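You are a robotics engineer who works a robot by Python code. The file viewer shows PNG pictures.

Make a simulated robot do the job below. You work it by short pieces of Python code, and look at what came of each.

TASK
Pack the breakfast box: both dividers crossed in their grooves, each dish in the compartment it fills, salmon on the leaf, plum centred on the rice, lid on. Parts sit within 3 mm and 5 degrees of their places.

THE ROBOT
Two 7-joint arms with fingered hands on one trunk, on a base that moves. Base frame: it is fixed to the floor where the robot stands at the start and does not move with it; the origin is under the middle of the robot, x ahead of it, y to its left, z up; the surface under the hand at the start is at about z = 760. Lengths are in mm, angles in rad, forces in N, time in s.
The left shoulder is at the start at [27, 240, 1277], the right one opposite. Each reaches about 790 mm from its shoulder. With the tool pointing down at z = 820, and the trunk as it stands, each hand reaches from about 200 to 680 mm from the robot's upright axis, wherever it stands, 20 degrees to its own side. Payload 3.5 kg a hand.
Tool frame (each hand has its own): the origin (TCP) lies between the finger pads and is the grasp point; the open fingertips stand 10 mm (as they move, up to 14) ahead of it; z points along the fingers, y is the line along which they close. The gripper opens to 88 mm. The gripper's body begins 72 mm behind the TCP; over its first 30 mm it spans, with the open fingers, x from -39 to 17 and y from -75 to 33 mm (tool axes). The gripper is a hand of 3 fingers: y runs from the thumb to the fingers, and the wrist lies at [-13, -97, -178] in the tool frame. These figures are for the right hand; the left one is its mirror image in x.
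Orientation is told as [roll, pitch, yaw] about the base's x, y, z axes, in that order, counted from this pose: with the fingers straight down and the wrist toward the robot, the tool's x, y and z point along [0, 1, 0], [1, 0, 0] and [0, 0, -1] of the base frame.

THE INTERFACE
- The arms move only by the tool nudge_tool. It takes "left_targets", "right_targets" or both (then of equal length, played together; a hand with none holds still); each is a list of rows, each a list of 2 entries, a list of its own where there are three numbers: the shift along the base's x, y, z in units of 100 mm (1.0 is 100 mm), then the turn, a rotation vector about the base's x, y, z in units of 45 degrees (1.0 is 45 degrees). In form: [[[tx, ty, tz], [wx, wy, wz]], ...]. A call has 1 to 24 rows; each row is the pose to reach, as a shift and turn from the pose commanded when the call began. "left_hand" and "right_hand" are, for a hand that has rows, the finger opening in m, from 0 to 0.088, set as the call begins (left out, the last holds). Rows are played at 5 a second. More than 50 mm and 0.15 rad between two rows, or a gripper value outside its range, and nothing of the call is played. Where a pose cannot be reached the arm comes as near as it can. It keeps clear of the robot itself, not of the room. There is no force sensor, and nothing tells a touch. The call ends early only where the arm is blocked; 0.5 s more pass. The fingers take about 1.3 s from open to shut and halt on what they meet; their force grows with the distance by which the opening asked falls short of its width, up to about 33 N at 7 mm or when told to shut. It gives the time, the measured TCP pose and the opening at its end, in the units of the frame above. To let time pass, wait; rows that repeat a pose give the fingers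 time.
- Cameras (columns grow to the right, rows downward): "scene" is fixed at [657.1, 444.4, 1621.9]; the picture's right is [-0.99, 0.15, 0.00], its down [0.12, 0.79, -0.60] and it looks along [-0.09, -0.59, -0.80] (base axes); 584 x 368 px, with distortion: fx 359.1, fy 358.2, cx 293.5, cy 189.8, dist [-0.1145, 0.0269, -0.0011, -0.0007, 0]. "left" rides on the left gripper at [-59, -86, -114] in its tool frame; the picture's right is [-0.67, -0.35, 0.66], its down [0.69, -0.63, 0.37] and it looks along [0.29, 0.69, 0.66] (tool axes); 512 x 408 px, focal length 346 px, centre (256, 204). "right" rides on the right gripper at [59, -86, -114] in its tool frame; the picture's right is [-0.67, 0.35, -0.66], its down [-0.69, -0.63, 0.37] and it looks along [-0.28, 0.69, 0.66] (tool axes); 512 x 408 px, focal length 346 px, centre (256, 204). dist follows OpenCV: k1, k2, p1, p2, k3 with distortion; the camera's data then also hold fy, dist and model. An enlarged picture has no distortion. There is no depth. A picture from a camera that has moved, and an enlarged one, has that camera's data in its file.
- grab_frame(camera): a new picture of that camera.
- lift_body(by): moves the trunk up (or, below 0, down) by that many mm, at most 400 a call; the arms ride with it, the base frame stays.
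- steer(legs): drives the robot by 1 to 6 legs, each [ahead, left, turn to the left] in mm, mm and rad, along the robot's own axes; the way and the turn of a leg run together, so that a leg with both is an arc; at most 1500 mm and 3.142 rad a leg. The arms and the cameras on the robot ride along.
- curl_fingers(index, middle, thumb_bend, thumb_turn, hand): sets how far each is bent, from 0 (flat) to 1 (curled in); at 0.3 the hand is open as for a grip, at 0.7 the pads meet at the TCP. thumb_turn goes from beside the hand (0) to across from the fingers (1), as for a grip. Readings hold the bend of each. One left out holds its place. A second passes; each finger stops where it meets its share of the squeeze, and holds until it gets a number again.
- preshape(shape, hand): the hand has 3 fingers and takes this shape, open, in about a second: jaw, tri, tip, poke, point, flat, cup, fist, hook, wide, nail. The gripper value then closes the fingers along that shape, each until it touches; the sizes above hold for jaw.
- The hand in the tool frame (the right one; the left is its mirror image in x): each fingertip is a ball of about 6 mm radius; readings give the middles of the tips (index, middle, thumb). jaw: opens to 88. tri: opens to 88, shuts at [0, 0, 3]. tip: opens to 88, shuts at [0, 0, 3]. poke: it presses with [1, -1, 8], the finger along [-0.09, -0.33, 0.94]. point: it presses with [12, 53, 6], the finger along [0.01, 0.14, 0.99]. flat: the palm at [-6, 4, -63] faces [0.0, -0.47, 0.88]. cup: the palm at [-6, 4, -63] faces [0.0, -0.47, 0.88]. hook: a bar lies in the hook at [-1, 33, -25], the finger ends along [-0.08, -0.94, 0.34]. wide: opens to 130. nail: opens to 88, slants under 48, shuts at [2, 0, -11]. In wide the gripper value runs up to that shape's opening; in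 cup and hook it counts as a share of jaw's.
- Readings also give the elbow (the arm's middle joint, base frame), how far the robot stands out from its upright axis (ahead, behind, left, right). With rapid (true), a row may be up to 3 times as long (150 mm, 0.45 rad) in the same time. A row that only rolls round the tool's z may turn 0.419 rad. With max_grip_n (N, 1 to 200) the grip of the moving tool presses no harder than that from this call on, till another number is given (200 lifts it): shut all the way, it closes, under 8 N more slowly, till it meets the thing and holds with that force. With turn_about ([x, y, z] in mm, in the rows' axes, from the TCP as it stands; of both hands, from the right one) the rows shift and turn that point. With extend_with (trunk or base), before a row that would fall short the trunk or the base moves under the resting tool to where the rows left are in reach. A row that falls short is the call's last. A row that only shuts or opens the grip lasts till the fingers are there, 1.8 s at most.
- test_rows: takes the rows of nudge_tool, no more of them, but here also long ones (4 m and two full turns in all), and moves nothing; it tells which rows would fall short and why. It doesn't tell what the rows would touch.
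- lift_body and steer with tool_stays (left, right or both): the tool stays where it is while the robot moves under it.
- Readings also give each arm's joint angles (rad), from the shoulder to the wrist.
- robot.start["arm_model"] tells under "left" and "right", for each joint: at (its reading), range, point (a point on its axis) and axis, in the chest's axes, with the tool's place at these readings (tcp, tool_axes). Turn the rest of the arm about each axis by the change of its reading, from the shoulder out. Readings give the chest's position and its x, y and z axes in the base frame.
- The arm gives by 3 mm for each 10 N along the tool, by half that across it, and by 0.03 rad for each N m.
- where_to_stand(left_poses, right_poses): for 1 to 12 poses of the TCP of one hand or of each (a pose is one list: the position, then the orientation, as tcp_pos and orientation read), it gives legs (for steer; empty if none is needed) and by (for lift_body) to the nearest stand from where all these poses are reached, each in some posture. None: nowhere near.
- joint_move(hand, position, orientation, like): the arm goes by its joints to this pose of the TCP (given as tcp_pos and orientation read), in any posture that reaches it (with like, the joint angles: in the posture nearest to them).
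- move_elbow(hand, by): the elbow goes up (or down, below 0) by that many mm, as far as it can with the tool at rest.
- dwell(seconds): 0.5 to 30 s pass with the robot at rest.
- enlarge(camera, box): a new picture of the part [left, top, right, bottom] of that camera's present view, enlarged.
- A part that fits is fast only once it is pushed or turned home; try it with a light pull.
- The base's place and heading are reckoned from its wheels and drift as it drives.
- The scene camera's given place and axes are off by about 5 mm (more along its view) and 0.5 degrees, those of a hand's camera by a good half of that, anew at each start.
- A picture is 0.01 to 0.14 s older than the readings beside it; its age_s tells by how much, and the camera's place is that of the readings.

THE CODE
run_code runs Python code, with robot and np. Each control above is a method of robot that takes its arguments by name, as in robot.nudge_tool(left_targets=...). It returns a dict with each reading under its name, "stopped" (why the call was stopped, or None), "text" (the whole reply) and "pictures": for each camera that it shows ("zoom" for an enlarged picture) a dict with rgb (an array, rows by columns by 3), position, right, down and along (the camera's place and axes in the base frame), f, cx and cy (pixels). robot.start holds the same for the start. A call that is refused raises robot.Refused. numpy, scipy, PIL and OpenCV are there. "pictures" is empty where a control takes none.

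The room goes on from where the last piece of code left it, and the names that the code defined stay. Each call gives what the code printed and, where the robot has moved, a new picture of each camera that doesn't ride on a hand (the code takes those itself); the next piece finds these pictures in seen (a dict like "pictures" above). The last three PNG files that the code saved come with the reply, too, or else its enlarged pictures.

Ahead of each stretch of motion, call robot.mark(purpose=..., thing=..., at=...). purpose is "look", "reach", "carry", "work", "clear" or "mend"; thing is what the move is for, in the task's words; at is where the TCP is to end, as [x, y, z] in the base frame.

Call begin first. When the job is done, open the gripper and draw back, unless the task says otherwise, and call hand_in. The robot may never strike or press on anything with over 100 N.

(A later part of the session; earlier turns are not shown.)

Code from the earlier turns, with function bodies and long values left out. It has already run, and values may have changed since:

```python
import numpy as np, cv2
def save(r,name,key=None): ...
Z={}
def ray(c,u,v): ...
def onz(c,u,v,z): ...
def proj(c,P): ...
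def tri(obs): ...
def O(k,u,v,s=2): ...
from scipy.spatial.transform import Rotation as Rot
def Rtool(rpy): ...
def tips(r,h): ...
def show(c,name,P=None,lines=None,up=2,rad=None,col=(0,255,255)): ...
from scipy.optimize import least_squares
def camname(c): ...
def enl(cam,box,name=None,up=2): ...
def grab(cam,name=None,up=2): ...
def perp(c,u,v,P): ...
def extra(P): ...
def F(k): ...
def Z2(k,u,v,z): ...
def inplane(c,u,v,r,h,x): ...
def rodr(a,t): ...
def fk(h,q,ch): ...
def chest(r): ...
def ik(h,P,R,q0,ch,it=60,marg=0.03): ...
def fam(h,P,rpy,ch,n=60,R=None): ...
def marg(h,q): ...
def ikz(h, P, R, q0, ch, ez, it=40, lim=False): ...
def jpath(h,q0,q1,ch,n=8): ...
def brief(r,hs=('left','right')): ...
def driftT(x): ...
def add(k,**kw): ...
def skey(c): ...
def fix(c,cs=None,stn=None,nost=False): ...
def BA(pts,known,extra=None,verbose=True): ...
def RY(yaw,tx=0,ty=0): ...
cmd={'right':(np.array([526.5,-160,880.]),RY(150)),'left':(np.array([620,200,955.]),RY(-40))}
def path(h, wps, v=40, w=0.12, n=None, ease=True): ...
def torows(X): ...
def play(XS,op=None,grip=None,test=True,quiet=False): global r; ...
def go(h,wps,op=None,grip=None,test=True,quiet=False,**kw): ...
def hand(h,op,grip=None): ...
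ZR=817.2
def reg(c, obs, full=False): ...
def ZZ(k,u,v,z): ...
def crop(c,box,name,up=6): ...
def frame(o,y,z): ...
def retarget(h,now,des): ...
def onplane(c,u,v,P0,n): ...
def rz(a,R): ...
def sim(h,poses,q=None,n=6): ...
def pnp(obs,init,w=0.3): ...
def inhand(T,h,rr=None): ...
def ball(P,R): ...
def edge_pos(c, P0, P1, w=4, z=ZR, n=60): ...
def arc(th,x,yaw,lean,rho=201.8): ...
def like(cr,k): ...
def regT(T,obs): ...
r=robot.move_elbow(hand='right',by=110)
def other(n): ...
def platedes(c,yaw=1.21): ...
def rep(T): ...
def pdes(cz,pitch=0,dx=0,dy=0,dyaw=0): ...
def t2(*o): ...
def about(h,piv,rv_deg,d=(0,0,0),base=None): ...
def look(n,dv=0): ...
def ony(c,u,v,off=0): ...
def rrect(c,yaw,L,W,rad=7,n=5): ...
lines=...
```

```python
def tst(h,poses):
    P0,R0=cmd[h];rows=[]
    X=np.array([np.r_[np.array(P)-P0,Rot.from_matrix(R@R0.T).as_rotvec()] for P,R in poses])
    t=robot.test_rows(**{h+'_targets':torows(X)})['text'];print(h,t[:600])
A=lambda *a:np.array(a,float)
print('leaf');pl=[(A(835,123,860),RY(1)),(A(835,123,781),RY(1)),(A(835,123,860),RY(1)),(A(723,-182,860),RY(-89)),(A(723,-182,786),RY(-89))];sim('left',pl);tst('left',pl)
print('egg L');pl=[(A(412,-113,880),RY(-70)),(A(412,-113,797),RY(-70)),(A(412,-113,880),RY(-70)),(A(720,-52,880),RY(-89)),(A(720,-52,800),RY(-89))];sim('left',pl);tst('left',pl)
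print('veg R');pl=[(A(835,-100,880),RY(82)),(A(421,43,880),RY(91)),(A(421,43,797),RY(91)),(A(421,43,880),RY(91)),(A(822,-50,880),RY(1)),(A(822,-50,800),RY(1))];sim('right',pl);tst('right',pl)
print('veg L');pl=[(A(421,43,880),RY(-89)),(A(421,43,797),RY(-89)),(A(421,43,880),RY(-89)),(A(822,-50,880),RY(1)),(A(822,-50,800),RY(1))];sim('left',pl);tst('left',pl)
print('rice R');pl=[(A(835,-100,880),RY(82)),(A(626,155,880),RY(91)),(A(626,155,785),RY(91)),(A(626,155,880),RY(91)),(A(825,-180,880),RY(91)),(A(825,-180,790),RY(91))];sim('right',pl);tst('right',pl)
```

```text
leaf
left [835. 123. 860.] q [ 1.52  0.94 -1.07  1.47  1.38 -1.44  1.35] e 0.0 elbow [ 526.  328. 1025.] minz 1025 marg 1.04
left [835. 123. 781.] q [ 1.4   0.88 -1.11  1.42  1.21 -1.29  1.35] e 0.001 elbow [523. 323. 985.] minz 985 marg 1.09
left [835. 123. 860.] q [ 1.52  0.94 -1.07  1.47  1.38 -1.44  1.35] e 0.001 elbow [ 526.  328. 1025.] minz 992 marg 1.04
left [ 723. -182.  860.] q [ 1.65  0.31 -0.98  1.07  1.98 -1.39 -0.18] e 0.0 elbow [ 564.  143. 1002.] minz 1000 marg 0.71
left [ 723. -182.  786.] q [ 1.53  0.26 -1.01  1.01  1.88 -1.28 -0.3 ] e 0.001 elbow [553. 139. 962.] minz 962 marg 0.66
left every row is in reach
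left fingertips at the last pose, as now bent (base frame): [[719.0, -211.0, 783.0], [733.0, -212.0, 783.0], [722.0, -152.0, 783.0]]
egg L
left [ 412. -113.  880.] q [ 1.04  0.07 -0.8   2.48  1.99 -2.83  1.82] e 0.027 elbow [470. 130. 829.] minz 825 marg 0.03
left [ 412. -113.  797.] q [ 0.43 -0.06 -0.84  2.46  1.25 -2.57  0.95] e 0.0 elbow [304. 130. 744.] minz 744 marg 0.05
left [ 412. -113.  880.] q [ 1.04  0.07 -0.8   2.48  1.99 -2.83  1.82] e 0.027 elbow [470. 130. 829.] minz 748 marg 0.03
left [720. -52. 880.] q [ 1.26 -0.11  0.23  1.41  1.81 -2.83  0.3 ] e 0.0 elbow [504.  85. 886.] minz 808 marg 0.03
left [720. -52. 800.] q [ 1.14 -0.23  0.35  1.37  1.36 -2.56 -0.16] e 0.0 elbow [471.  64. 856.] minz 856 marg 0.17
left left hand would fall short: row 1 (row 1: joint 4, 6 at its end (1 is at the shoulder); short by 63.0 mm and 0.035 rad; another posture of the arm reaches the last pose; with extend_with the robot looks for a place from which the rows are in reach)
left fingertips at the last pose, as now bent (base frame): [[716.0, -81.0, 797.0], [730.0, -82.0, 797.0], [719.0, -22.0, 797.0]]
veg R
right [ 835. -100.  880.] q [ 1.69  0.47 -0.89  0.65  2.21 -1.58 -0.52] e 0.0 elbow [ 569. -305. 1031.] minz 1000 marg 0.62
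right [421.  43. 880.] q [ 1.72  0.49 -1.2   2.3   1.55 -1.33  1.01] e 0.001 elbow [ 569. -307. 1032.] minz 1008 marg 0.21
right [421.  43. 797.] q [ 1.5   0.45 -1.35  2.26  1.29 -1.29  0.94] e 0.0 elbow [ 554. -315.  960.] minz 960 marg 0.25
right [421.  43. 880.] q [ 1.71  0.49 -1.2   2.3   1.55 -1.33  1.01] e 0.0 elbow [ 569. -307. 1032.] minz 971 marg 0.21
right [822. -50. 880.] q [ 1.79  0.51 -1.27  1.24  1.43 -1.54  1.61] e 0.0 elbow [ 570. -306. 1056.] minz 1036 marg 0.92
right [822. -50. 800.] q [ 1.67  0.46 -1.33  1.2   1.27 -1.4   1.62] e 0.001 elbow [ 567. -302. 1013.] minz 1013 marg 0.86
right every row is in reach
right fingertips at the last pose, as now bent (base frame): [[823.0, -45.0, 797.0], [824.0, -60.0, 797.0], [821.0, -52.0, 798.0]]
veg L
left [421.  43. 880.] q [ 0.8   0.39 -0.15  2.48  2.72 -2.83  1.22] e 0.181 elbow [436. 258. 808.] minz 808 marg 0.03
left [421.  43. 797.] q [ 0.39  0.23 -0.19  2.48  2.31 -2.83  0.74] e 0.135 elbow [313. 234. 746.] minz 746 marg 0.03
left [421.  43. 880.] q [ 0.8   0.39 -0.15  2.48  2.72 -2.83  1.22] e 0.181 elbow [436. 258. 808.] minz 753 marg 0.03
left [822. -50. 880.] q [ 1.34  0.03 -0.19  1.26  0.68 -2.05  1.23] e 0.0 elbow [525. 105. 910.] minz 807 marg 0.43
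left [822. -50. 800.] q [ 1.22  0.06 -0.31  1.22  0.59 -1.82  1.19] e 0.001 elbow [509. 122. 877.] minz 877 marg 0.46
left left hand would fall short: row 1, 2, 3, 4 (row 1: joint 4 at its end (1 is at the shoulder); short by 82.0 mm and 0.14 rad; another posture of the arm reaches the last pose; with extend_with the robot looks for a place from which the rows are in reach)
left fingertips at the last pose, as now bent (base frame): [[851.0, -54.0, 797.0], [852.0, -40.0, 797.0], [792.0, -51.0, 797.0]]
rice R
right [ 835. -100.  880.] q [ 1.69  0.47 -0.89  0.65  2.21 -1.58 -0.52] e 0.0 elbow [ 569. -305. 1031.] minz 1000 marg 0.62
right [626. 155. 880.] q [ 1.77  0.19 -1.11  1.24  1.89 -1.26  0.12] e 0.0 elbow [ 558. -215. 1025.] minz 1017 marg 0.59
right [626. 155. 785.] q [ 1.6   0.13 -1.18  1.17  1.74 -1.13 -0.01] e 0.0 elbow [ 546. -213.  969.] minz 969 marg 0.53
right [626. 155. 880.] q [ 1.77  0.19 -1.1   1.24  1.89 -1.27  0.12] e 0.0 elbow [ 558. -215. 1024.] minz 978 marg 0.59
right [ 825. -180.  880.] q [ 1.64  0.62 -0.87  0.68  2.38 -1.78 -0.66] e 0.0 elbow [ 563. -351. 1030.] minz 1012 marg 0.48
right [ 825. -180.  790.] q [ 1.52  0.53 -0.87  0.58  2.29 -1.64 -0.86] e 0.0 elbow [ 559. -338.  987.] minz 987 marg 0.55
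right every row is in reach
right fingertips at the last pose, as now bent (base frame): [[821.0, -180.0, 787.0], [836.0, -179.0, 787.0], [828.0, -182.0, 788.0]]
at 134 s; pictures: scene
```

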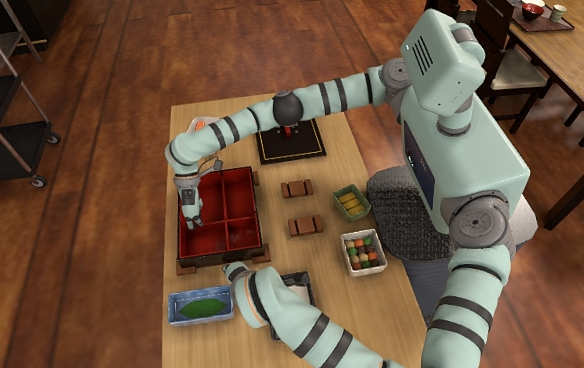

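```python
for yaw in (110,):
  for zt in (870,):
    pl=[(A(835,-100,880),RY(82)),(A(412,-113,zt),RY(yaw)),(A(412,-113,797),RY(yaw)),(A(412,-113,zt),RY(yaw)),(A(720,-52,zt),RY(91)),(A(720,-52,800),RY(91))];sim('right',pl);tst('right',pl)
def RL(yaw,lean=0,pitch=0): return RY(yaw)@Rot.from_rotvec(np.radians([pitch,lean,0])).as_matrix()
for lean in(15,-15):
    print(lean,RL(110,lean)[:,2]);pl=[(A(835,-100,880),RY(82)),(A(412,-113,870),RL(110,lean)),(A(412,-113,797),RL(110,lean)),(A(720,-52,800),RL(91,lean))];sim('right',pl)
print(r['right_elbow'] if 'right_elbow' in r else list(r))
```

```text
right [ 835. -100.  880.] q [ 1.69  0.47 -0.89  0.65  2.21 -1.58 -0.52] e 0.0 elbow [ 569. -305. 1031.] minz 1000 marg 0.62
right [ 412. -113.  870.] q [ 0.82  0.26 -0.36  2.48  2.68 -2.83  1.06] e 0.064 elbow [ 438. -331.  800.] minz 800 marg 0.03
right [ 412. -113.  797.] q [ 0.5   0.22 -0.42  2.48  2.37 -2.83  0.71] e 0.024 elbow [ 345. -339.  753.] minz 753 marg 0.03
right [ 412. -113.  870.] q [ 0.82  0.26 -0.36  2.48  2.68 -2.83  1.06] e 0.064 elbow [ 438. -331.  800.] minz 759 marg 0.03
right [720. -52. 870.] q [ 1.28 -0.18  0.29  1.36  1.7  -2.8   0.19] e 0.001 elbow [ 498. -186.  888.] minz 803 marg 0.06
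right [720. -52. 800.] q [ 1.16 -0.24  0.32  1.33  1.35 -2.52 -0.2 ] e 0.0 elbow [ 474. -181.  861.] minz 861 marg 0.17
right right hand would fall short: row 2, 3, 4 (row 2: joint 4 at its end (1 is at the shoulder); short by 22.0 mm and 0.017 rad; another posture of the arm reaches the last pose; with extend_with the robot looks for a place from which the rows are in reach)
right fingertips at the last pose, as now bent (base frame): [[716.0, -52.0, 797.0], [731.0, -51.0, 797.0], [723.0, -54.0, 798.0]]
15 [-0.24321035 -0.08852133 -0.96592583]
right [ 835. -100.  880.] q [ 1.69  0.47 -0.89  0.65  2.21 -1.58 -0.52] e 0.0 elbow [ 569. -305. 1031.] minz 1000 marg 0.62
right [ 412. -113.  870.] q [ 1.33  0.96 -0.95  2.43  2.24 -1.39  0.22] e 0.0 elbow [ 507. -467.  987.] minz 987 marg 0.09
right [ 412. -113.  797.] q [ 1.14  0.91 -1.05  2.37  2.02 -1.38  0.12] e 0.0 elbow [ 485. -469.  934.] minz 934 marg 0.14
right [720. -52. 800.] q [ 1.48  0.49 -0.97  1.02  2.31 -1.59 -0.32] e 0.0 elbow [ 556. -328.  969.] minz 940 marg 0.55
-15 [ 0.24321035  0.08852133 -0.96592583]
right [ 835. -100.  880.] q [ 1.69  0.47 -0.89  0.65  2.21 -1.58 -0.52] e 0.0 elbow [ 569. -305. 1031.] minz 1000 marg 0.62
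right [ 412. -113.  870.] q [ 0.8   0.21 -0.35  2.48  2.5  -2.83  0.83] e 0.191 elbow [ 431. -319.  793.] minz 793 marg 0.03
right [ 412. -113.  797.] q [ 0.37  0.08 -0.38  2.48  2.11 -2.83  0.33] e 0.143 elbow [ 302. -303.  740.] minz 740 marg 0.03
right [720. -52. 800.] q [ 1.01 -0.29  0.22  1.57  1.14 -2.31 -0.47] e 0.001 elbow [ 441. -176.  831.] minz 743 marg 0.12
[562.8, -301.3, 993.9]
at 134 s; pictures: scene
```

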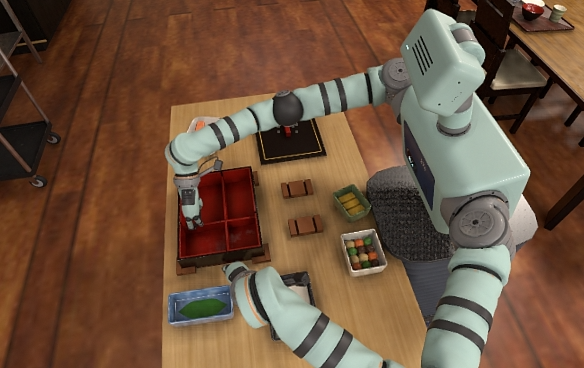

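```python
robot.mark(purpose='reach',thing='leaf dish',at=[835,122,835])
r=robot.preshape(shape='wide',hand='left');brief(r,['left'])
XR=path('right',[(A(832,-101,835),RY(81),18),(A(740,-190,890),RY(65),40),(A(590,-290,900),RY(45),40)])
XL=path('left',[(A(805,128,875),RY(-14)),(A(835,122,835),RY(1),20)],n=len(XR))
print(len(XR),np.abs(np.diff(XL,axis=0)).max(0))
play({'left':XL,'right':XR},{'left':102,'right':55},grip=20)
Z['L57']=grab('left','L57.png');Z['R57']=grab('right','R57.png');Z['S57']=enl('scene',[160,255,260,330],'S57.png')
```

```text
t 134.7 stopped None []
left [716.0, 150.9, 924.0] [ -0.1  -0.2 -58.2] open 126.6 q [1.323, 1.286, -0.756, 1.768, 2.124, -1.367, 0.129] elbow [449.9, 411.6, 1043.6] tips [[-5.6, 70.8, -11.9], [10.4, 69.3, -8.9], [0.6, -69.5, -11.3]]
chest [205.3, -60.1, 1047.5] [0.9621, 0.0003, -0.2727] [149.2, -59.4, -0.001]
10 [13.28463662  3.44288993 16.00689323  0.          0.          0.11253311]
t 137.9 stopped None ["left joints allow a turn about the tool's z of: [1.571, -1.571]", "right joints allow a turn about the tool's z of: [0.698, -1.396]"]
left [833.2, 121.3, 836.2] [-0.2  0.3  1.1] open 102.8 q [1.464, 0.923, -1.061, 1.48, 1.33, -1.415, 1.361] elbow [524.0, 327.2, 1011.3] tips [[-4.8, 56.3, -2.2], [8.6, 58.4, 0.0], [0.0, -57.5, -3.5]]
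right [592.1, -289.4, 898.4] [ 0.1  0.3 45.3] open 55.8 q [1.15, 1.759, -0.805, 2.354, 1.869, -0.949, 0.469] elbow [338.2, -581.2, 1111.6] tips [[5.0, 33.3, 2.7], [-9.2, 33.8, 3.7], [-0.4, -34.7, 3.7]]
chest [205.8, -59.9, 1047.9] [0.9621, 0.0005, -0.2725] [149.2, -59.4, -0.001]
left cmd [835. 122. 835.] err [-1.8 -0.7  1.2] [-0.18  0.34  0.09]
right cmd [ 590. -290.  900.] err [ 2.1  0.6 -1.6] [-0.16  0.24  0.26]
at 138 s; pictures: scene, L57.png, R57.png, S57.png
```

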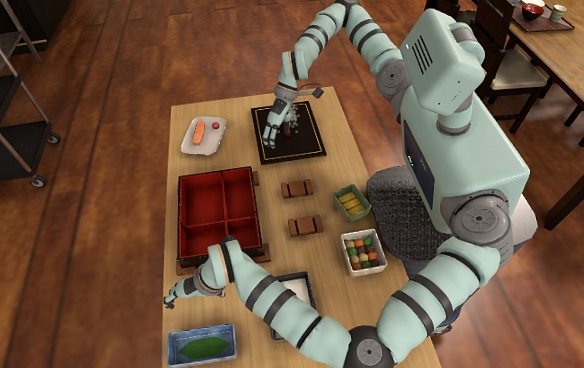

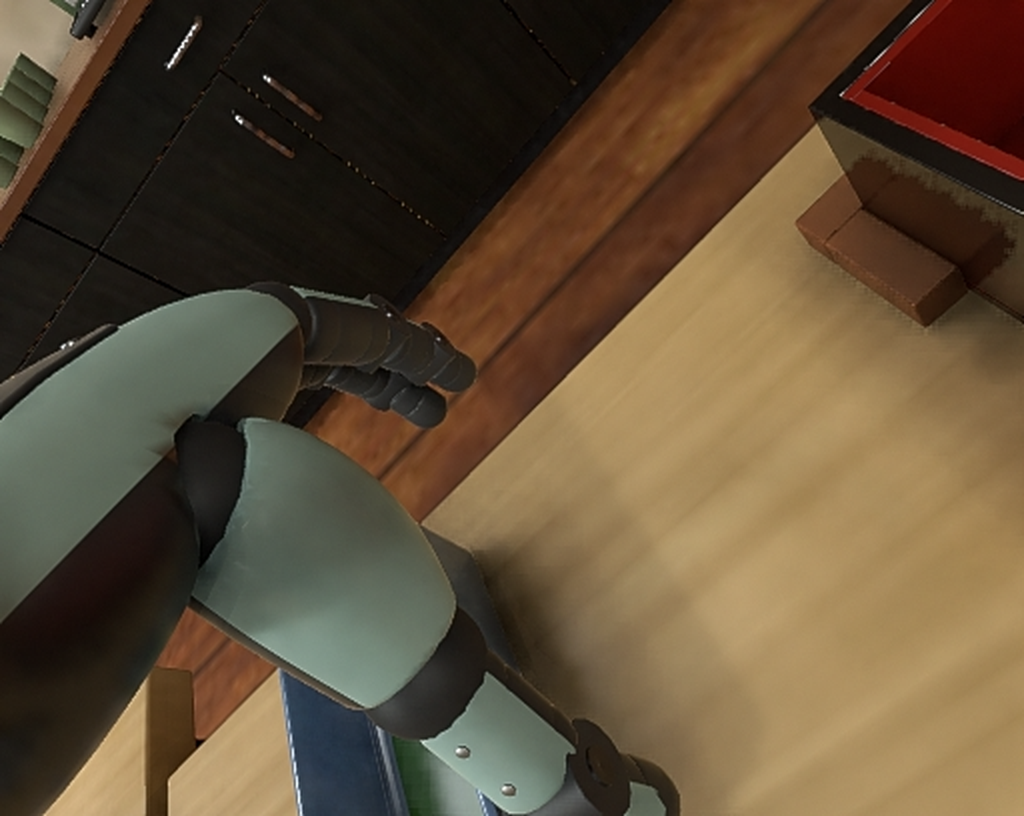

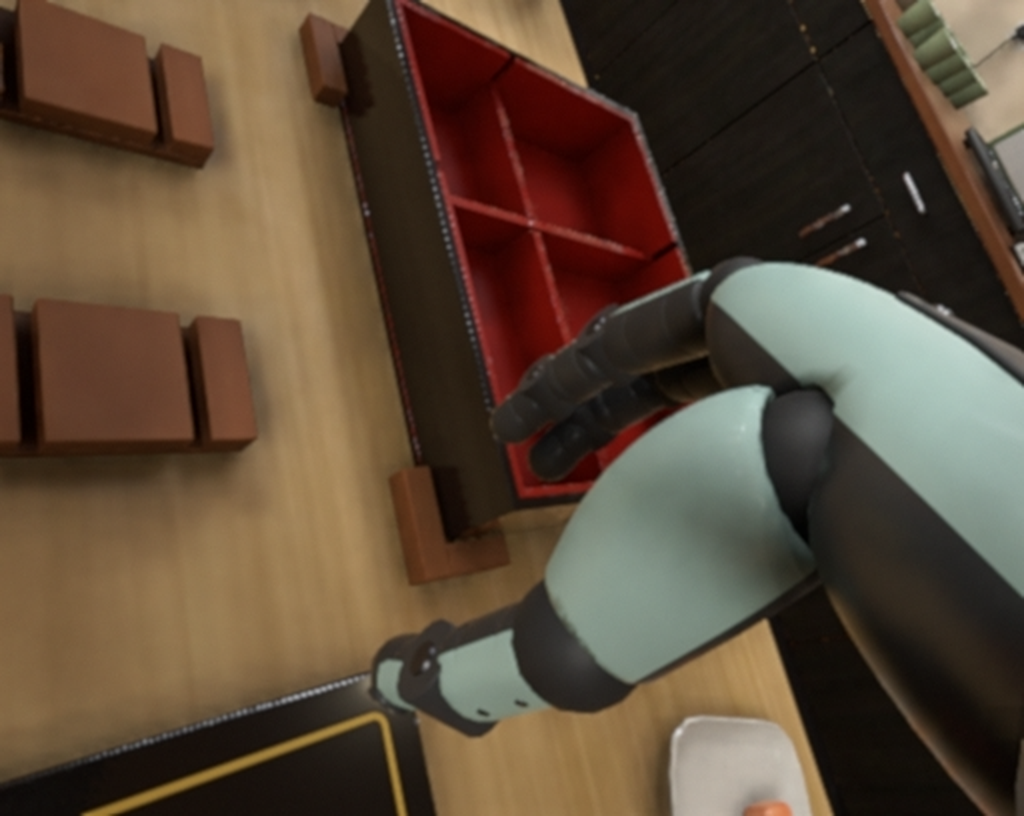

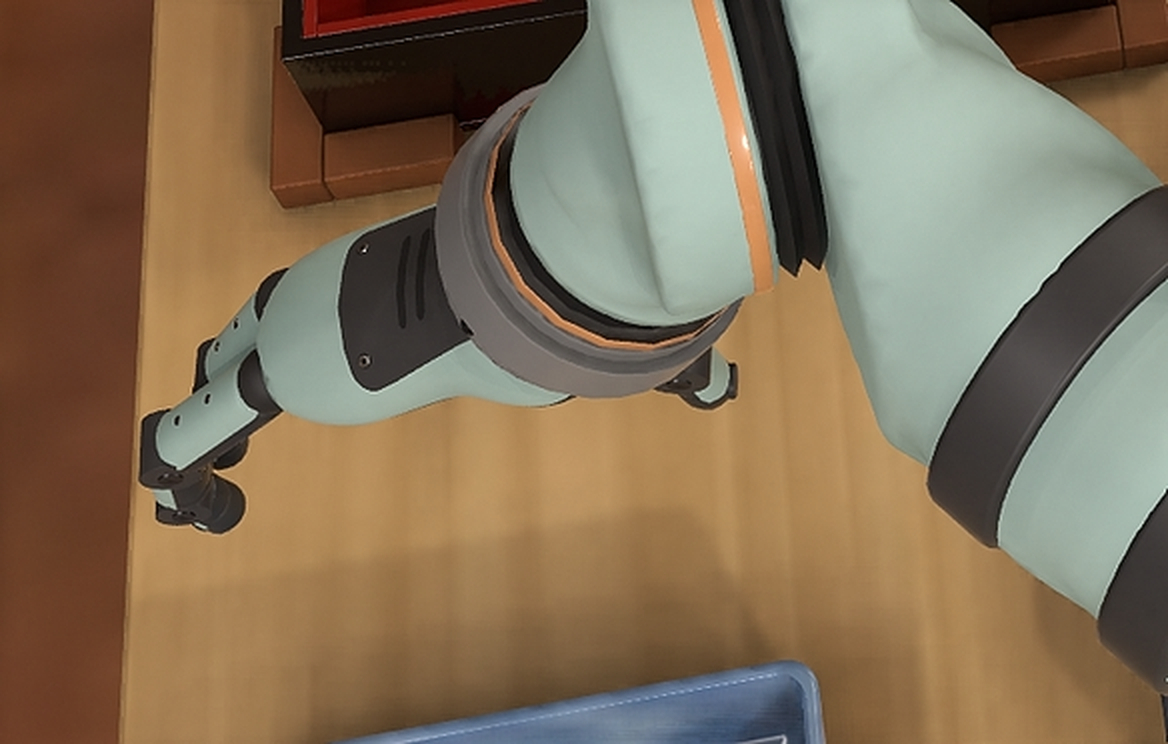

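```python
Z['S58']=enl('scene',[162,317,242,368],'S58.png')
Z['S58b']=enl('scene',[168,160,270,280],'S58b.png')
Z['S58c']=enl('scene',[150,90,450,368],'S58c.png')
```

```text
at 138 s; pictures: S58.png, S58b.png, S58c.png
```

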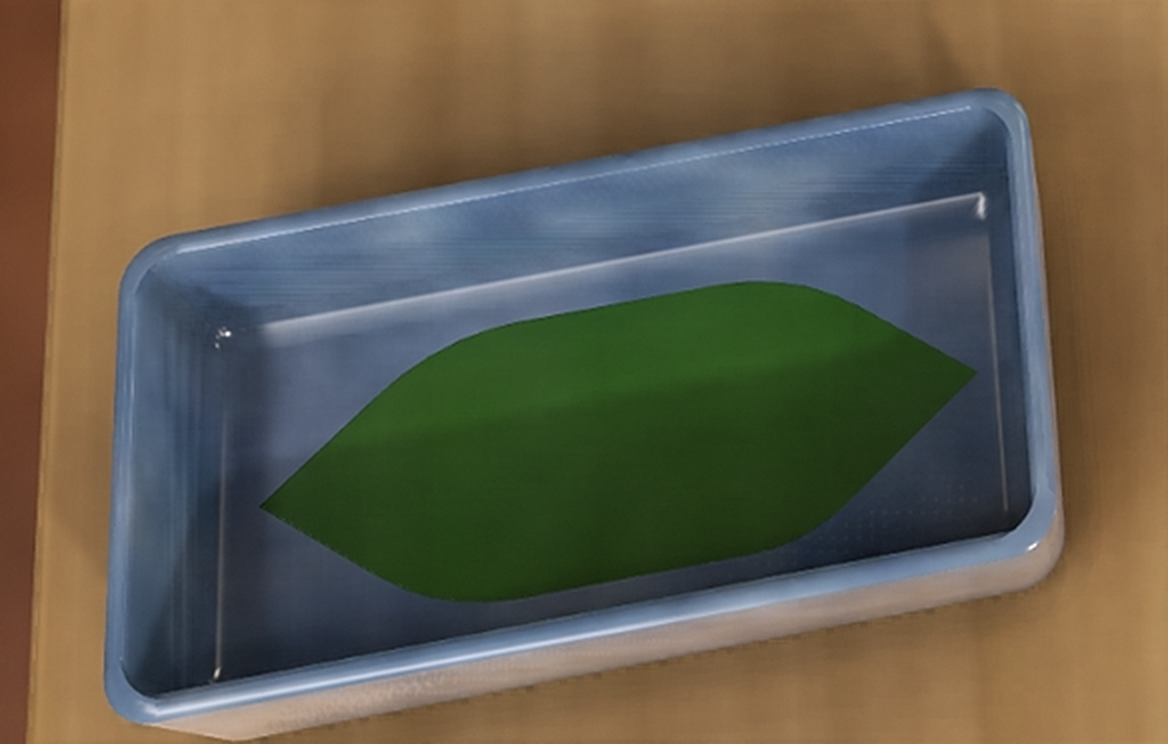

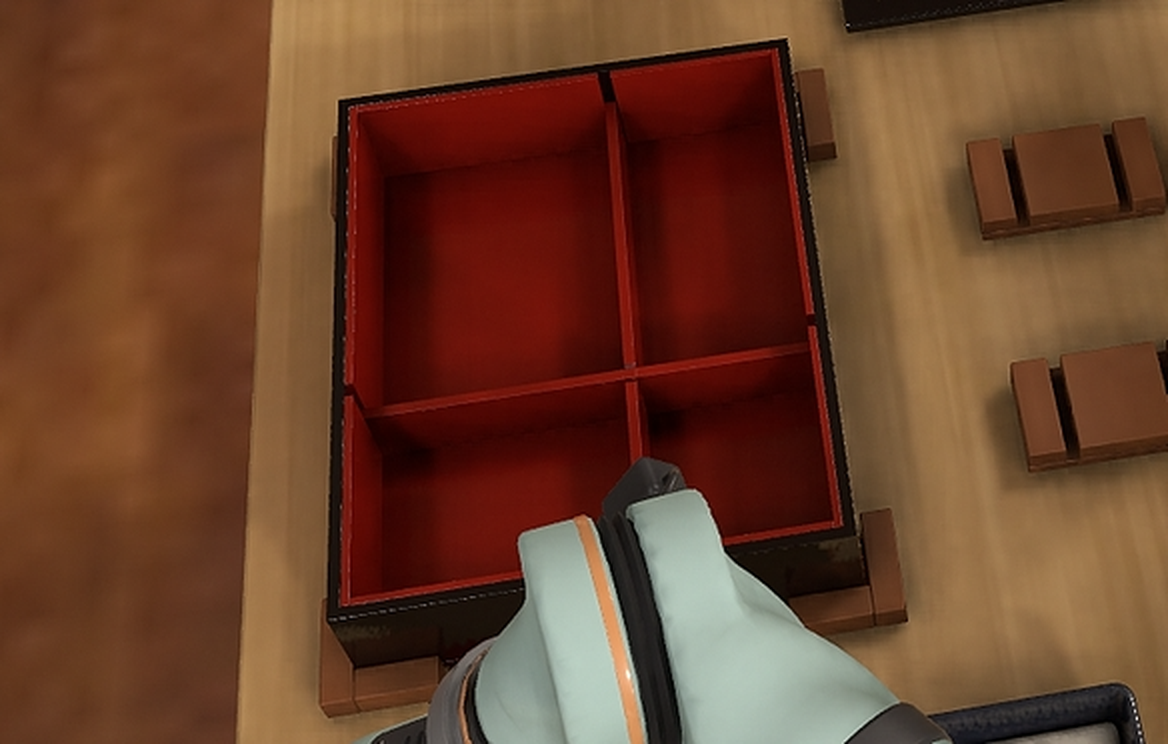

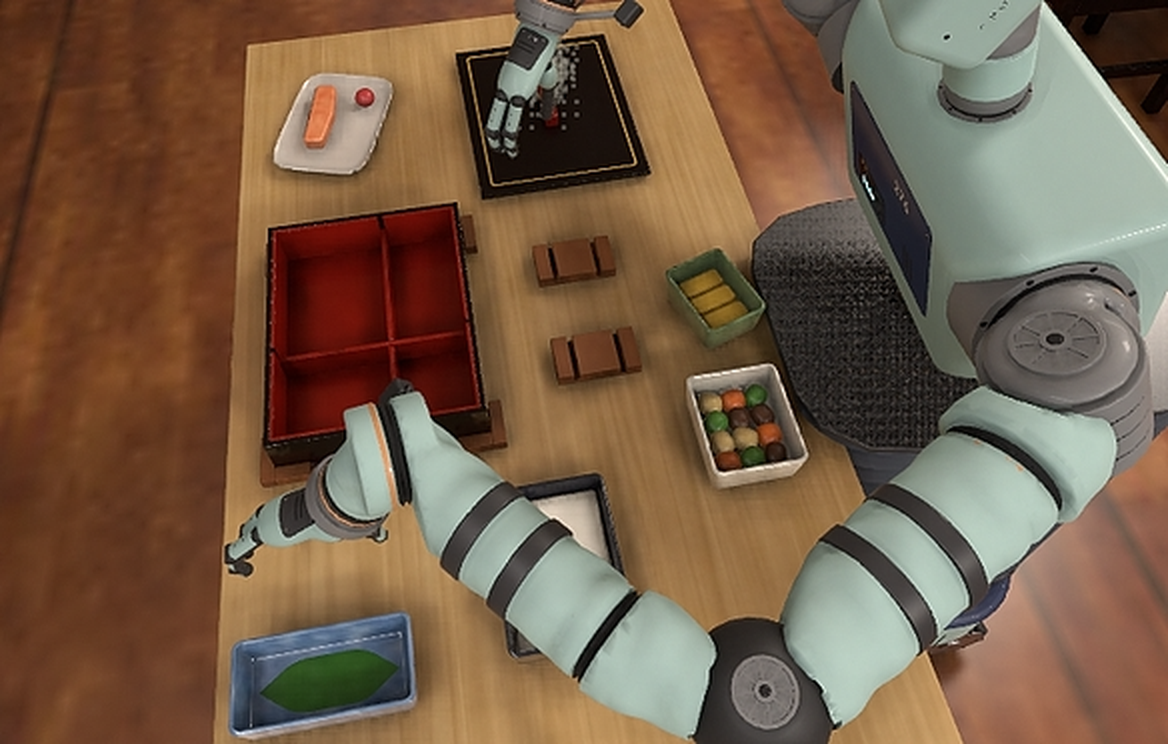

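```python
def fitrect(k,z,sides,yaw0=0):
    # sides: dict '+x','-x','+y','-y' -> list of 2x px points
    Pz={s:np.array([ZZ(k,u,v,z)[:2] for u,v in L]) for s,L in sides.items()}
    def res(p):
        a=np.radians(p[2]);ex=np.array([np.cos(a),np.sin(a)]);ey=np.array([-ex[1],ex[0]]);o=[]
        for s,P in Pz.items():
            e=ex if s[1]=='x' else ey;sg=1 if s[0]=='+' else -1;o+=list((P-p[:2])@e-sg*p[3 if s[1]=='x' else 4]/2)
        return np.array(o)
    c=np.vstack(list(Pz.values())).mean(0);s=least_squares(res,[c[0],c[1],yaw0,100,100]);print('rect',s.x.round(2),'res',np.abs(s.fun).max().round(2));return s.x
LD=fitrect('S58',802,{'-y':[(200,229),(600,158),(960,92)],'+x':[(118,300),(105,680)],'-x':[(1030,140),(1055,490)],'+y':[(160,723),(1020,562)]})
for n,(u,v) in dict(inFR=(357,111),inNR=(771,55),inFL=(348,599),inNL=(834,522),outFR=(339,100),outNR=(789,38),outFL=(328,620),outNL=(857,534)).items(): print(n,ZZ('S58b',u,v,ZR).round(1))
for n,(u,v) in dict(cross=(631,374),longR=(611,104),shortN=(806,348),shortF=(372,413)).items(): print(n,ZZ('S58b',u,v,798.3).round(1))
Z['S58d']=enl('scene',[170,163,266,224],'S58d.png')
```

```text
rect [834.54 217.11   1.14 150.8   75.16] res 0.21
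inFR [ 884.7 -256.1  817.2]
inNR [ 688.4 -259.7  817.2]
inFL [879.6   0.7 817.2]
inNL [682.6  -3.3 817.2]
outFR [ 893.4 -264.3  817.2]
outNR [ 678.9 -269.2  817.2]
outFL [887.2   8.8 817.2]
outNL [673.8   3.6 817.2]
cross [ 764.9 -101.   798.3]
longR [ 768.3 -257.3  798.3]
shortN [ 687.2 -102.4  798.3]
shortF [877.8 -98.6 798.3]
at 138 s; pictures: S58d.png
```

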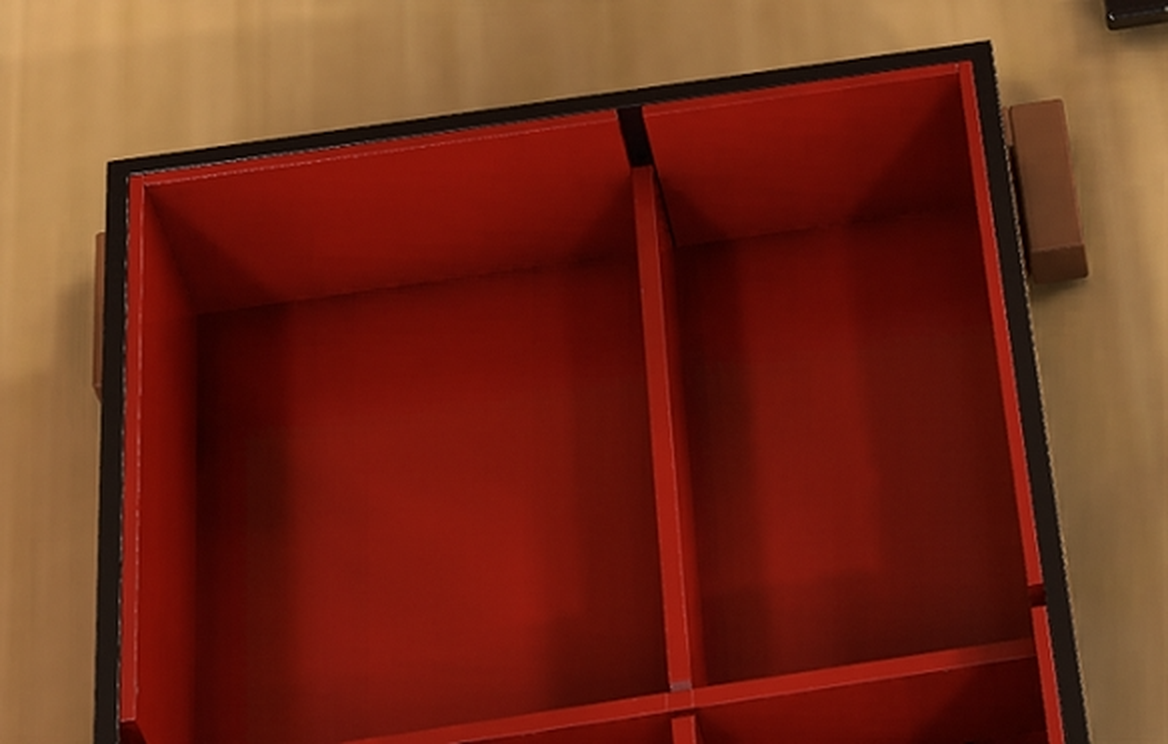

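```python
BO=A(783.8,-129.6,0);BY=1.2
def bx(x,y,z=0):
    a=np.radians(BY);return BO+A(x*np.cos(a)-y*np.sin(a),x*np.sin(a)+y*np.cos(a),z)
CP=dict(leaf=bx(-59.4,-50.8),rice=bx(41.1,-50.8),veg=bx(41.1,79.8),egg=bx(-59.4,79.8));print(CP)
c=F('S57');tp=np.array(r['left_tcp_pos']);Rt=Rtool(r['left_orientation'])
for n,u,v,xt in [('PIP',168,478,17),('DIP',186,517,15),('tip',222,508,8.6),('MCP',262,385,10),('thumbtip',708,384,0)]:
    print(n,((onplane(c,u,v,tp+Rt[:,0]*xt,Rt[:,0])-tp)@Rt).round(1))
print(tips(r,'left'))
show(c,'a.png',P=tips(r,'left'),rad=6)
```

```text
{'leaf': array([ 725.47690233, -181.63283846,    0.        ]), 'rice': array([ 825.95486102, -179.52812526,    0.        ]), 'veg': array([823.21978098, -48.956768  ,   0.        ]), 'egg': array([722.74182229, -51.0614812 ,   0.        ])}
PIP [ 17.   59.1 -38.9]
DIP [15. 64. -9.]
tip [ 8.6 60.2  5.8]
MCP [ 10.   31.5 -64.8]
thumbtip [ -0.  -54.9   2.8]
[[889.59317751 117.57735558 838.07655225]
 [891.42486391 131.00791938 835.82380261]
 [775.73220975 120.21848246 840.04491918]]
at 138 s; pictures: a.png
```

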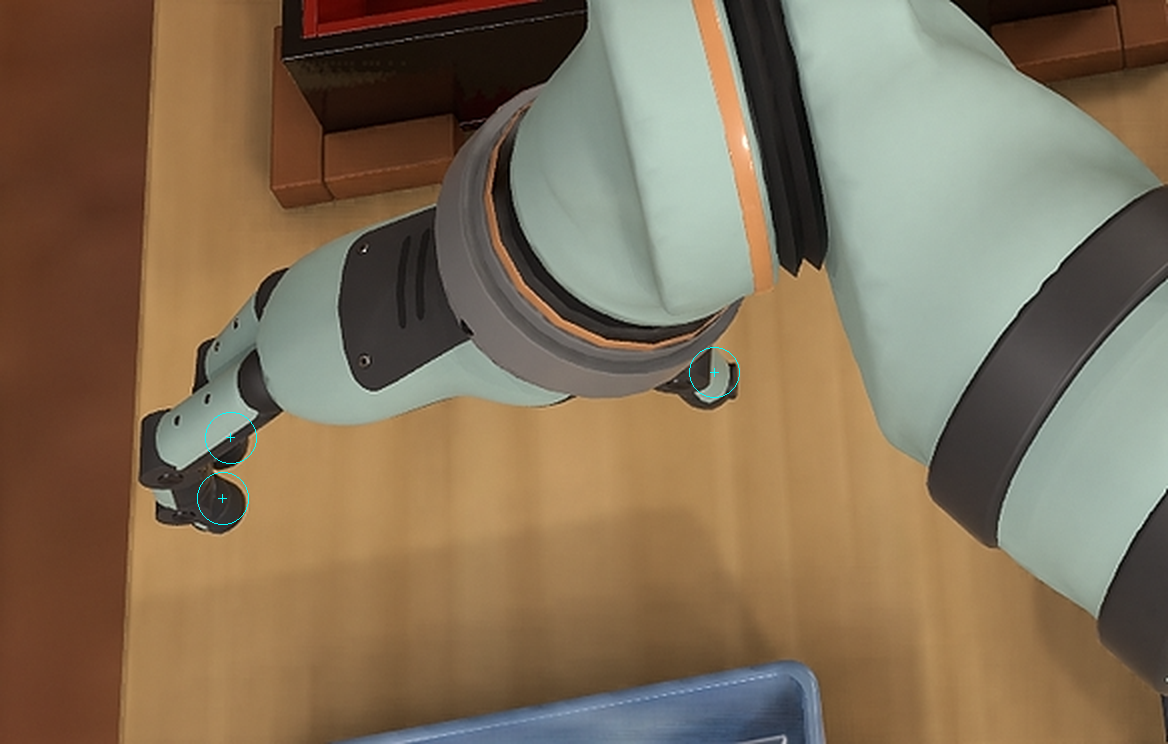

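```python
robot.mark(purpose='reach',thing='leaf dish',at=[833,215,782])
go('left',[(A(833.5,190,832),RY(1.1),30),(A(833,215,815),RY(1.1),15)],op=99)
Z['S59']=enl('scene',[158,305,250,368],None);Z['L59']=grab('left',None)
lines=[rrect([LD[0],LD[1],802],LD[2],150,74.5),rrect([LD[0],LD[1],802],LD[2],142,66.5,3)]
show(F('S59'),'a.png',P=tips(r,'left'),rad=6,lines=lines);show(F('L59'),'b.png',P=tips(r,'left'),rad=6,lines=lines)
```

```text
t 140.0 stopped None ["left joints allow a turn about the tool's z of: [1.396, -1.745]"]
left [834.0, 213.8, 814.6] [-0.2  0.3  1.1] open 98.0 q [1.354, 1.093, -1.031, 1.463, 1.351, -1.229, 1.133] elbow [488.6, 372.8, 1010.9] tips [[-4.4, 55.1, -1.2], [9.0, 54.4, 0.4], [-0.3, -56.5, -0.7]]
chest [206.1, -60.1, 1046.5] [0.9618, 0.0006, -0.2738] [149.2, -59.4, -0.001]
left cmd [833. 215. 815.] err [ 1.  -1.2 -0.4] [-0.18  0.34 -0.01]
at 140 s; pictures: scene, a.png, b.png
```

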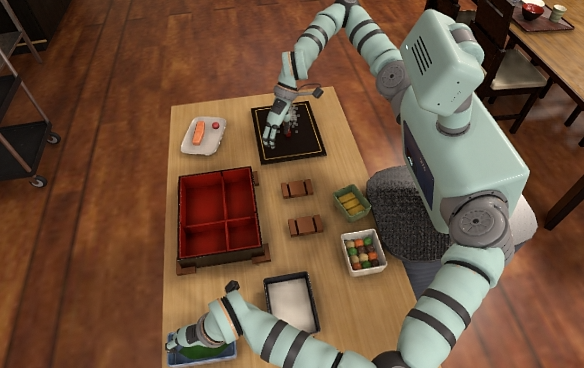

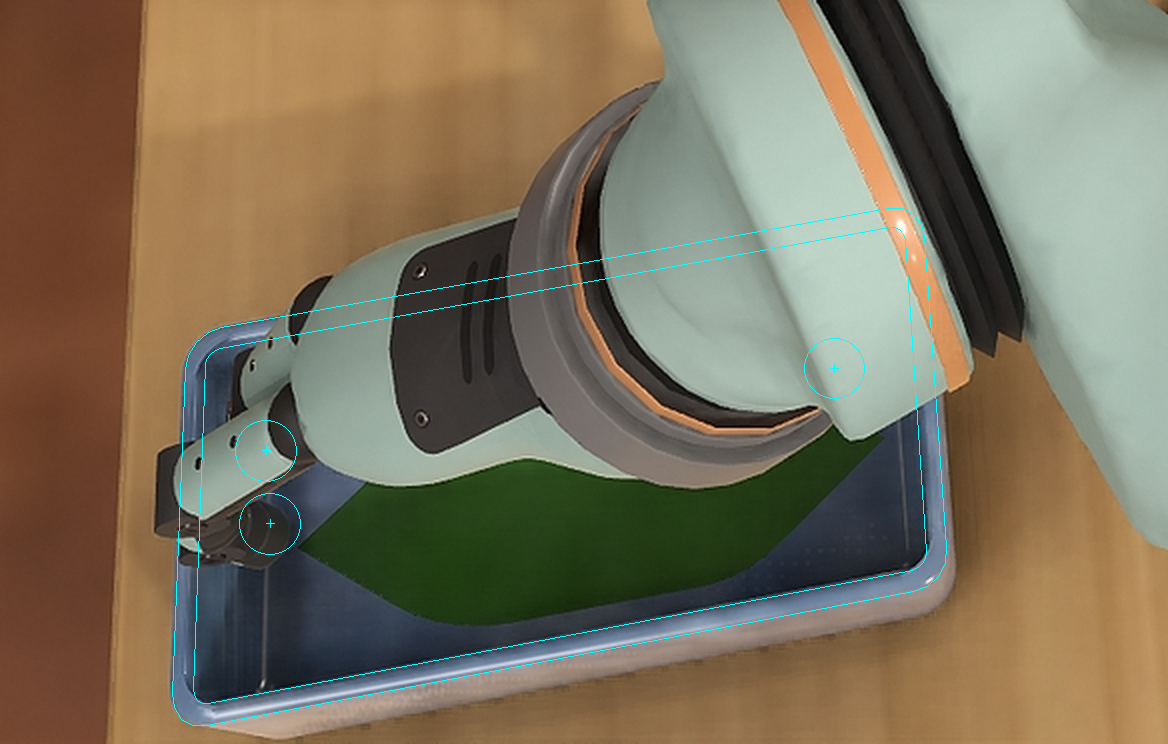

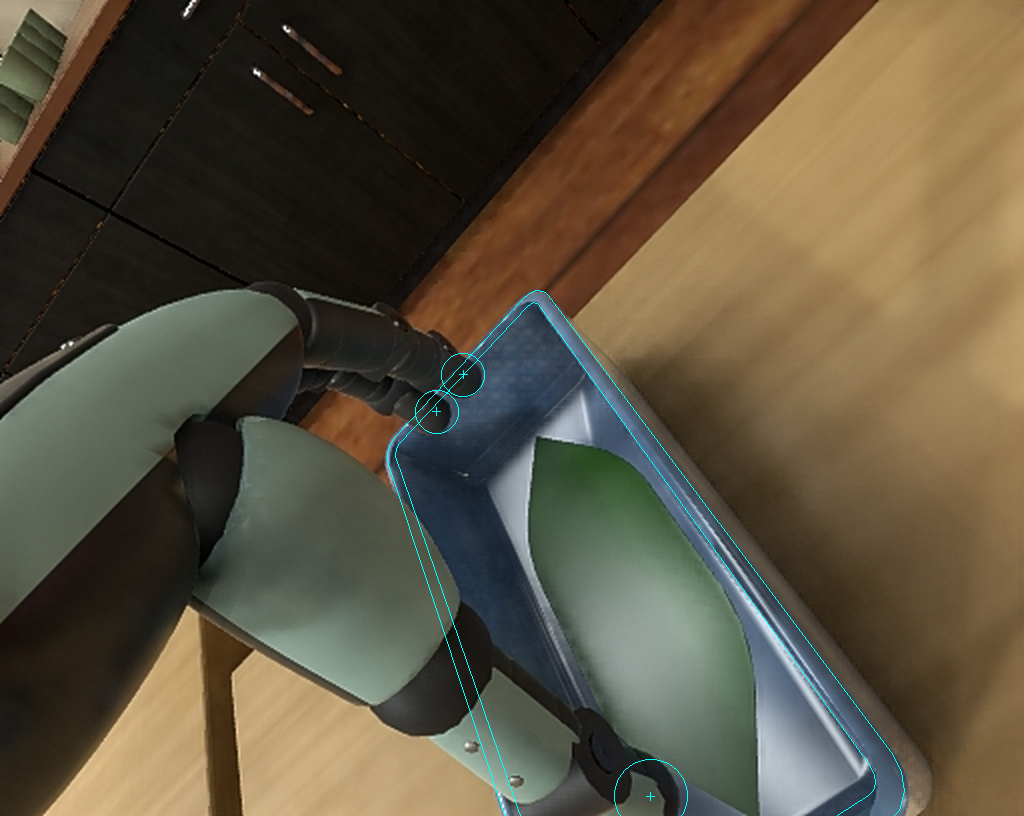

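```python
go('left',[(A(832,215.3,782),RY(1.1),10)],quiet=True);brief(r,['left'])
hand('left',120,grip=18)
Z['S60']=enl('scene',[158,305,250,368],None);Z['L60']=grab('left',None)
show(F('S60'),'a.png',P=tips(r,'left'),rad=6,lines=lines);show(F('L60'),'b.png',P=tips(r,'left'),rad=6,lines=lines);print(r['text'])
```

```text
t 141.3 stopped None ["left joints allow a turn about the tool's z of: [1.396, -1.745]"]
left [833.4, 215.4, 781.3] [-0.2  0.3  1.1] open 98.0 q [1.302, 1.061, -1.042, 1.435, 1.279, -1.164, 1.127] elbow [486.8, 374.5, 992.7] tips [[-4.4, 55.1, -1.2], [9.0, 54.4, 0.4], [-0.3, -56.5, -0.7]]
chest [206.1, -60.0, 1046.5] [0.9618, 0.0006, -0.2738] [149.3, -59.4, -0.001]
t 142.4 stopped None ["left joints allow a turn about the tool's z of: [1.396, -1.745]"]
left [833.5, 215.6, 780.8] [-0.2  0.2  1.1] open 122.0 q [1.302, 1.061, -1.042, 1.436, 1.278, -1.161, 1.127] elbow [486.8, 374.5, 992.7] tips [[-5.3, 65.2, -7.0], [9.2, 61.7, -5.2], [1.5, -60.5, -5.0]]
chest [206.3, -59.9, 1046.4] [0.9617, 0.0005, -0.2741] [149.3, -59.4, -0.001]
left cmd [832.  215.3 782. ] err [ 1.5  0.3 -1.2] [-0.18  0.23 -0.01]
time: 142.4
left_tcp_pos: [833.5, 215.6, 780.8]
left_orientation: [-0.003, 0.004, 0.019]
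left_opening: 122.0
left_shape: wide
left_bend: [0.19, 0.22, 0.08, 1.0]
left_fingertips: [[-5.3, 65.2, -7.0], [9.2, 61.7, -5.2], [1.5, -60.5, -5.0]]
left_joint angles: [1.302, 1.061, -1.042, 1.436, 1.278, -1.161, 1.127]
left_elbow: [486.8, 374.5, 992.7]
right_tcp_pos: [592.1, -290.0, 898.8]
right_orientation: [0.001, 0.003, 0.79]
right_opening: 55.8
right_shape: jaw
right_bend: [0.45, 0.45, 0.44, 0.99]
right_fingertips: [[5.0, 33.3, 2.7], [-9.2, 33.8, 3.7], [-0.4, -34.7, 3.7]]
right_joint angles: [1.154, 1.759, -0.803, 2.354, 1.874, -0.953, 0.468]
right_elbow: [340.3, -580.1, 1109.6]
left joints allow a turn about the tool's z of: [1.396, -1.745]
trunk travel left (down, up): [-132.0, 323.0]
robot x, y, heading: [149.3, -59.4, -0.001]
stands out: [757.0, 265.0, 499.0, 594.0]
chest position: [206.3, -59.9, 1046.4]
chest axes: [[0.9617, 0.0005, -0.2741], [-0.0005, 1.0, 0.0001], [0.2741, 0.0, 0.9617]]
at 142 s; pictures: scene, a.png, b.png
```

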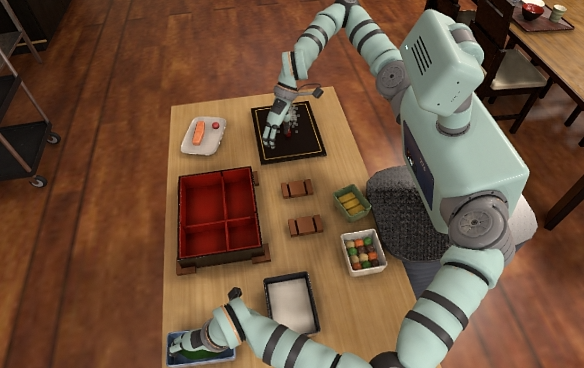

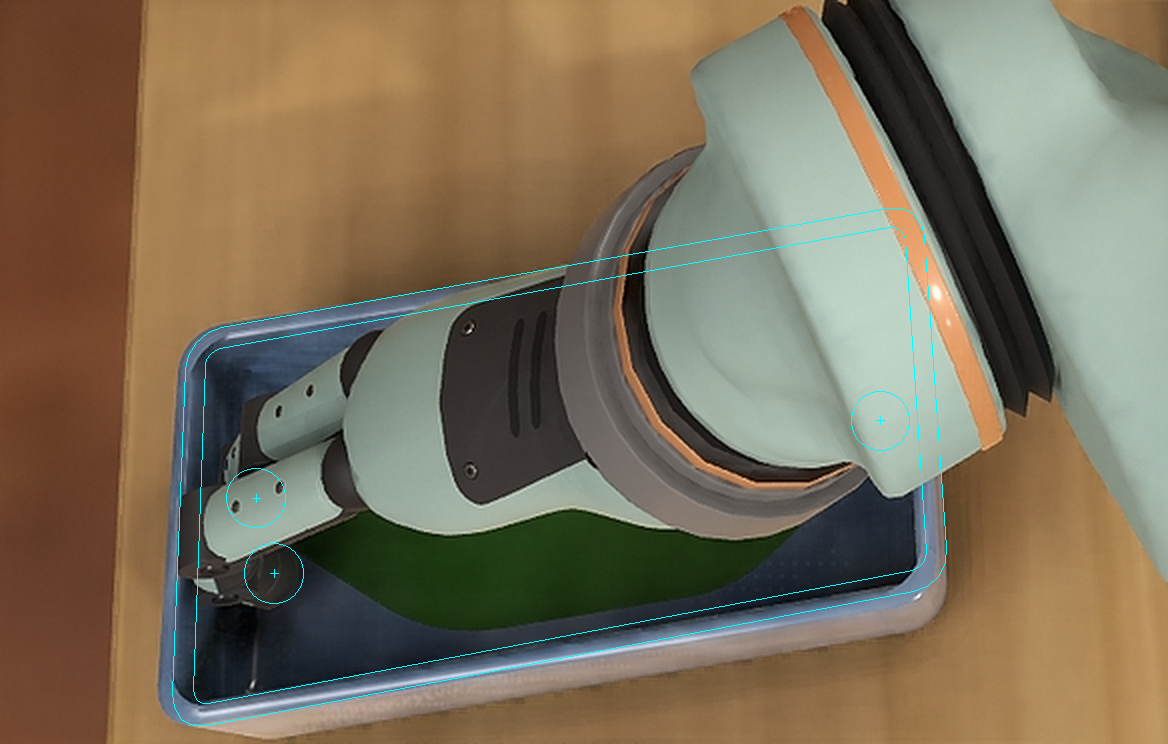

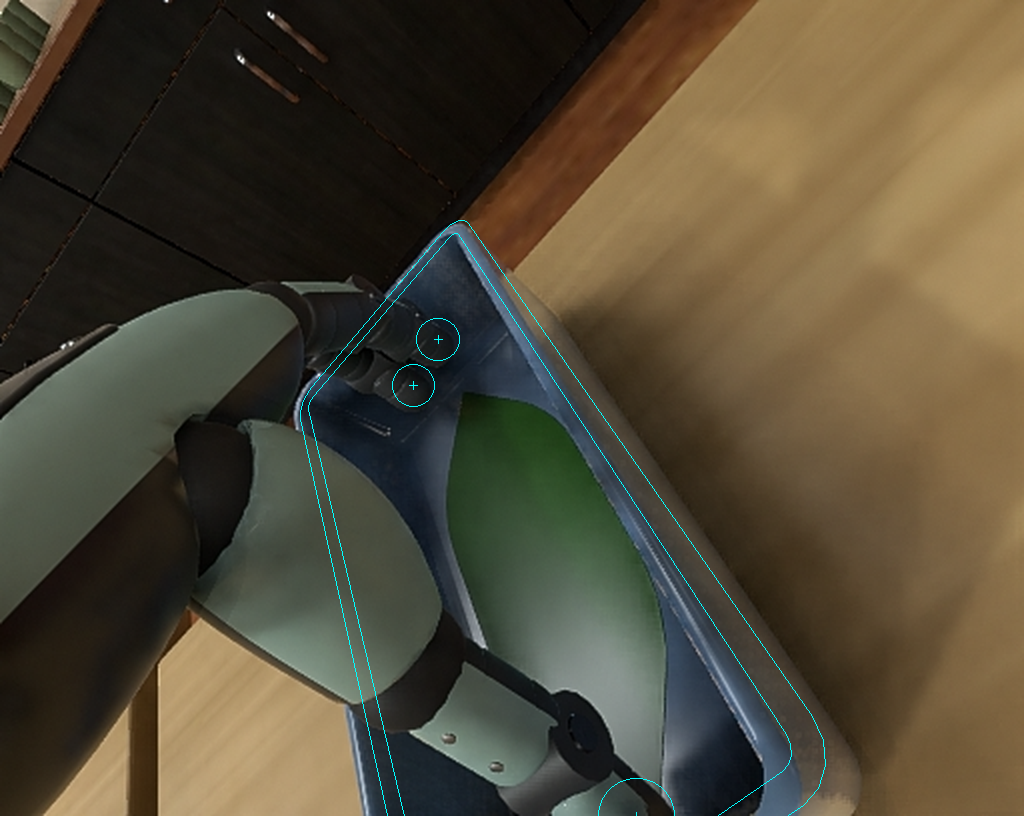

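```python
robot.mark(purpose='carry',thing='leaf dish',at=[725,-180,788])
go('left',[(A(832,215.3,796),RY(1.1),5)])
Z['S61']=enl('scene',[158,305,250,368],None);Z['L61']=grab('left',None)
lines=[rrect([LD[0]+2,LD[1]+0.5,816],LD[2]-1,150,74.5),rrect([LD[0]+2,LD[1]+0.5,816],LD[2]-1,142,66.5,3)]
show(F('S61'),'a.png',lines=lines);show(F('L61'),'b.png',P=tips(r,'left'),rad=6,lines=lines)
```

```text
t 143.4 stopped None ["left joints allow a turn about the tool's z of: [1.396, -1.745]"]
left [832.6, 214.1, 795.2] [-0.2  0.3  1.1] open 119.2 q [1.319, 1.077, -1.033, 1.452, 1.307, -1.192, 1.131] elbow [486.7, 371.8, 1001.0] tips [[-6.0, 65.5, -7.8], [8.9, 64.7, -6.1], [0.4, -64.4, -7.2]]
chest [206.2, -60.0, 1046.5] [0.9618, 0.0006, -0.2739] [149.3, -59.4, -0.001]
left cmd [832.  215.3 796. ] err [ 0.6 -1.2 -0.8] [-0.18  0.34 -0.01]
at 143 s; pictures: scene, a.png, b.png
```

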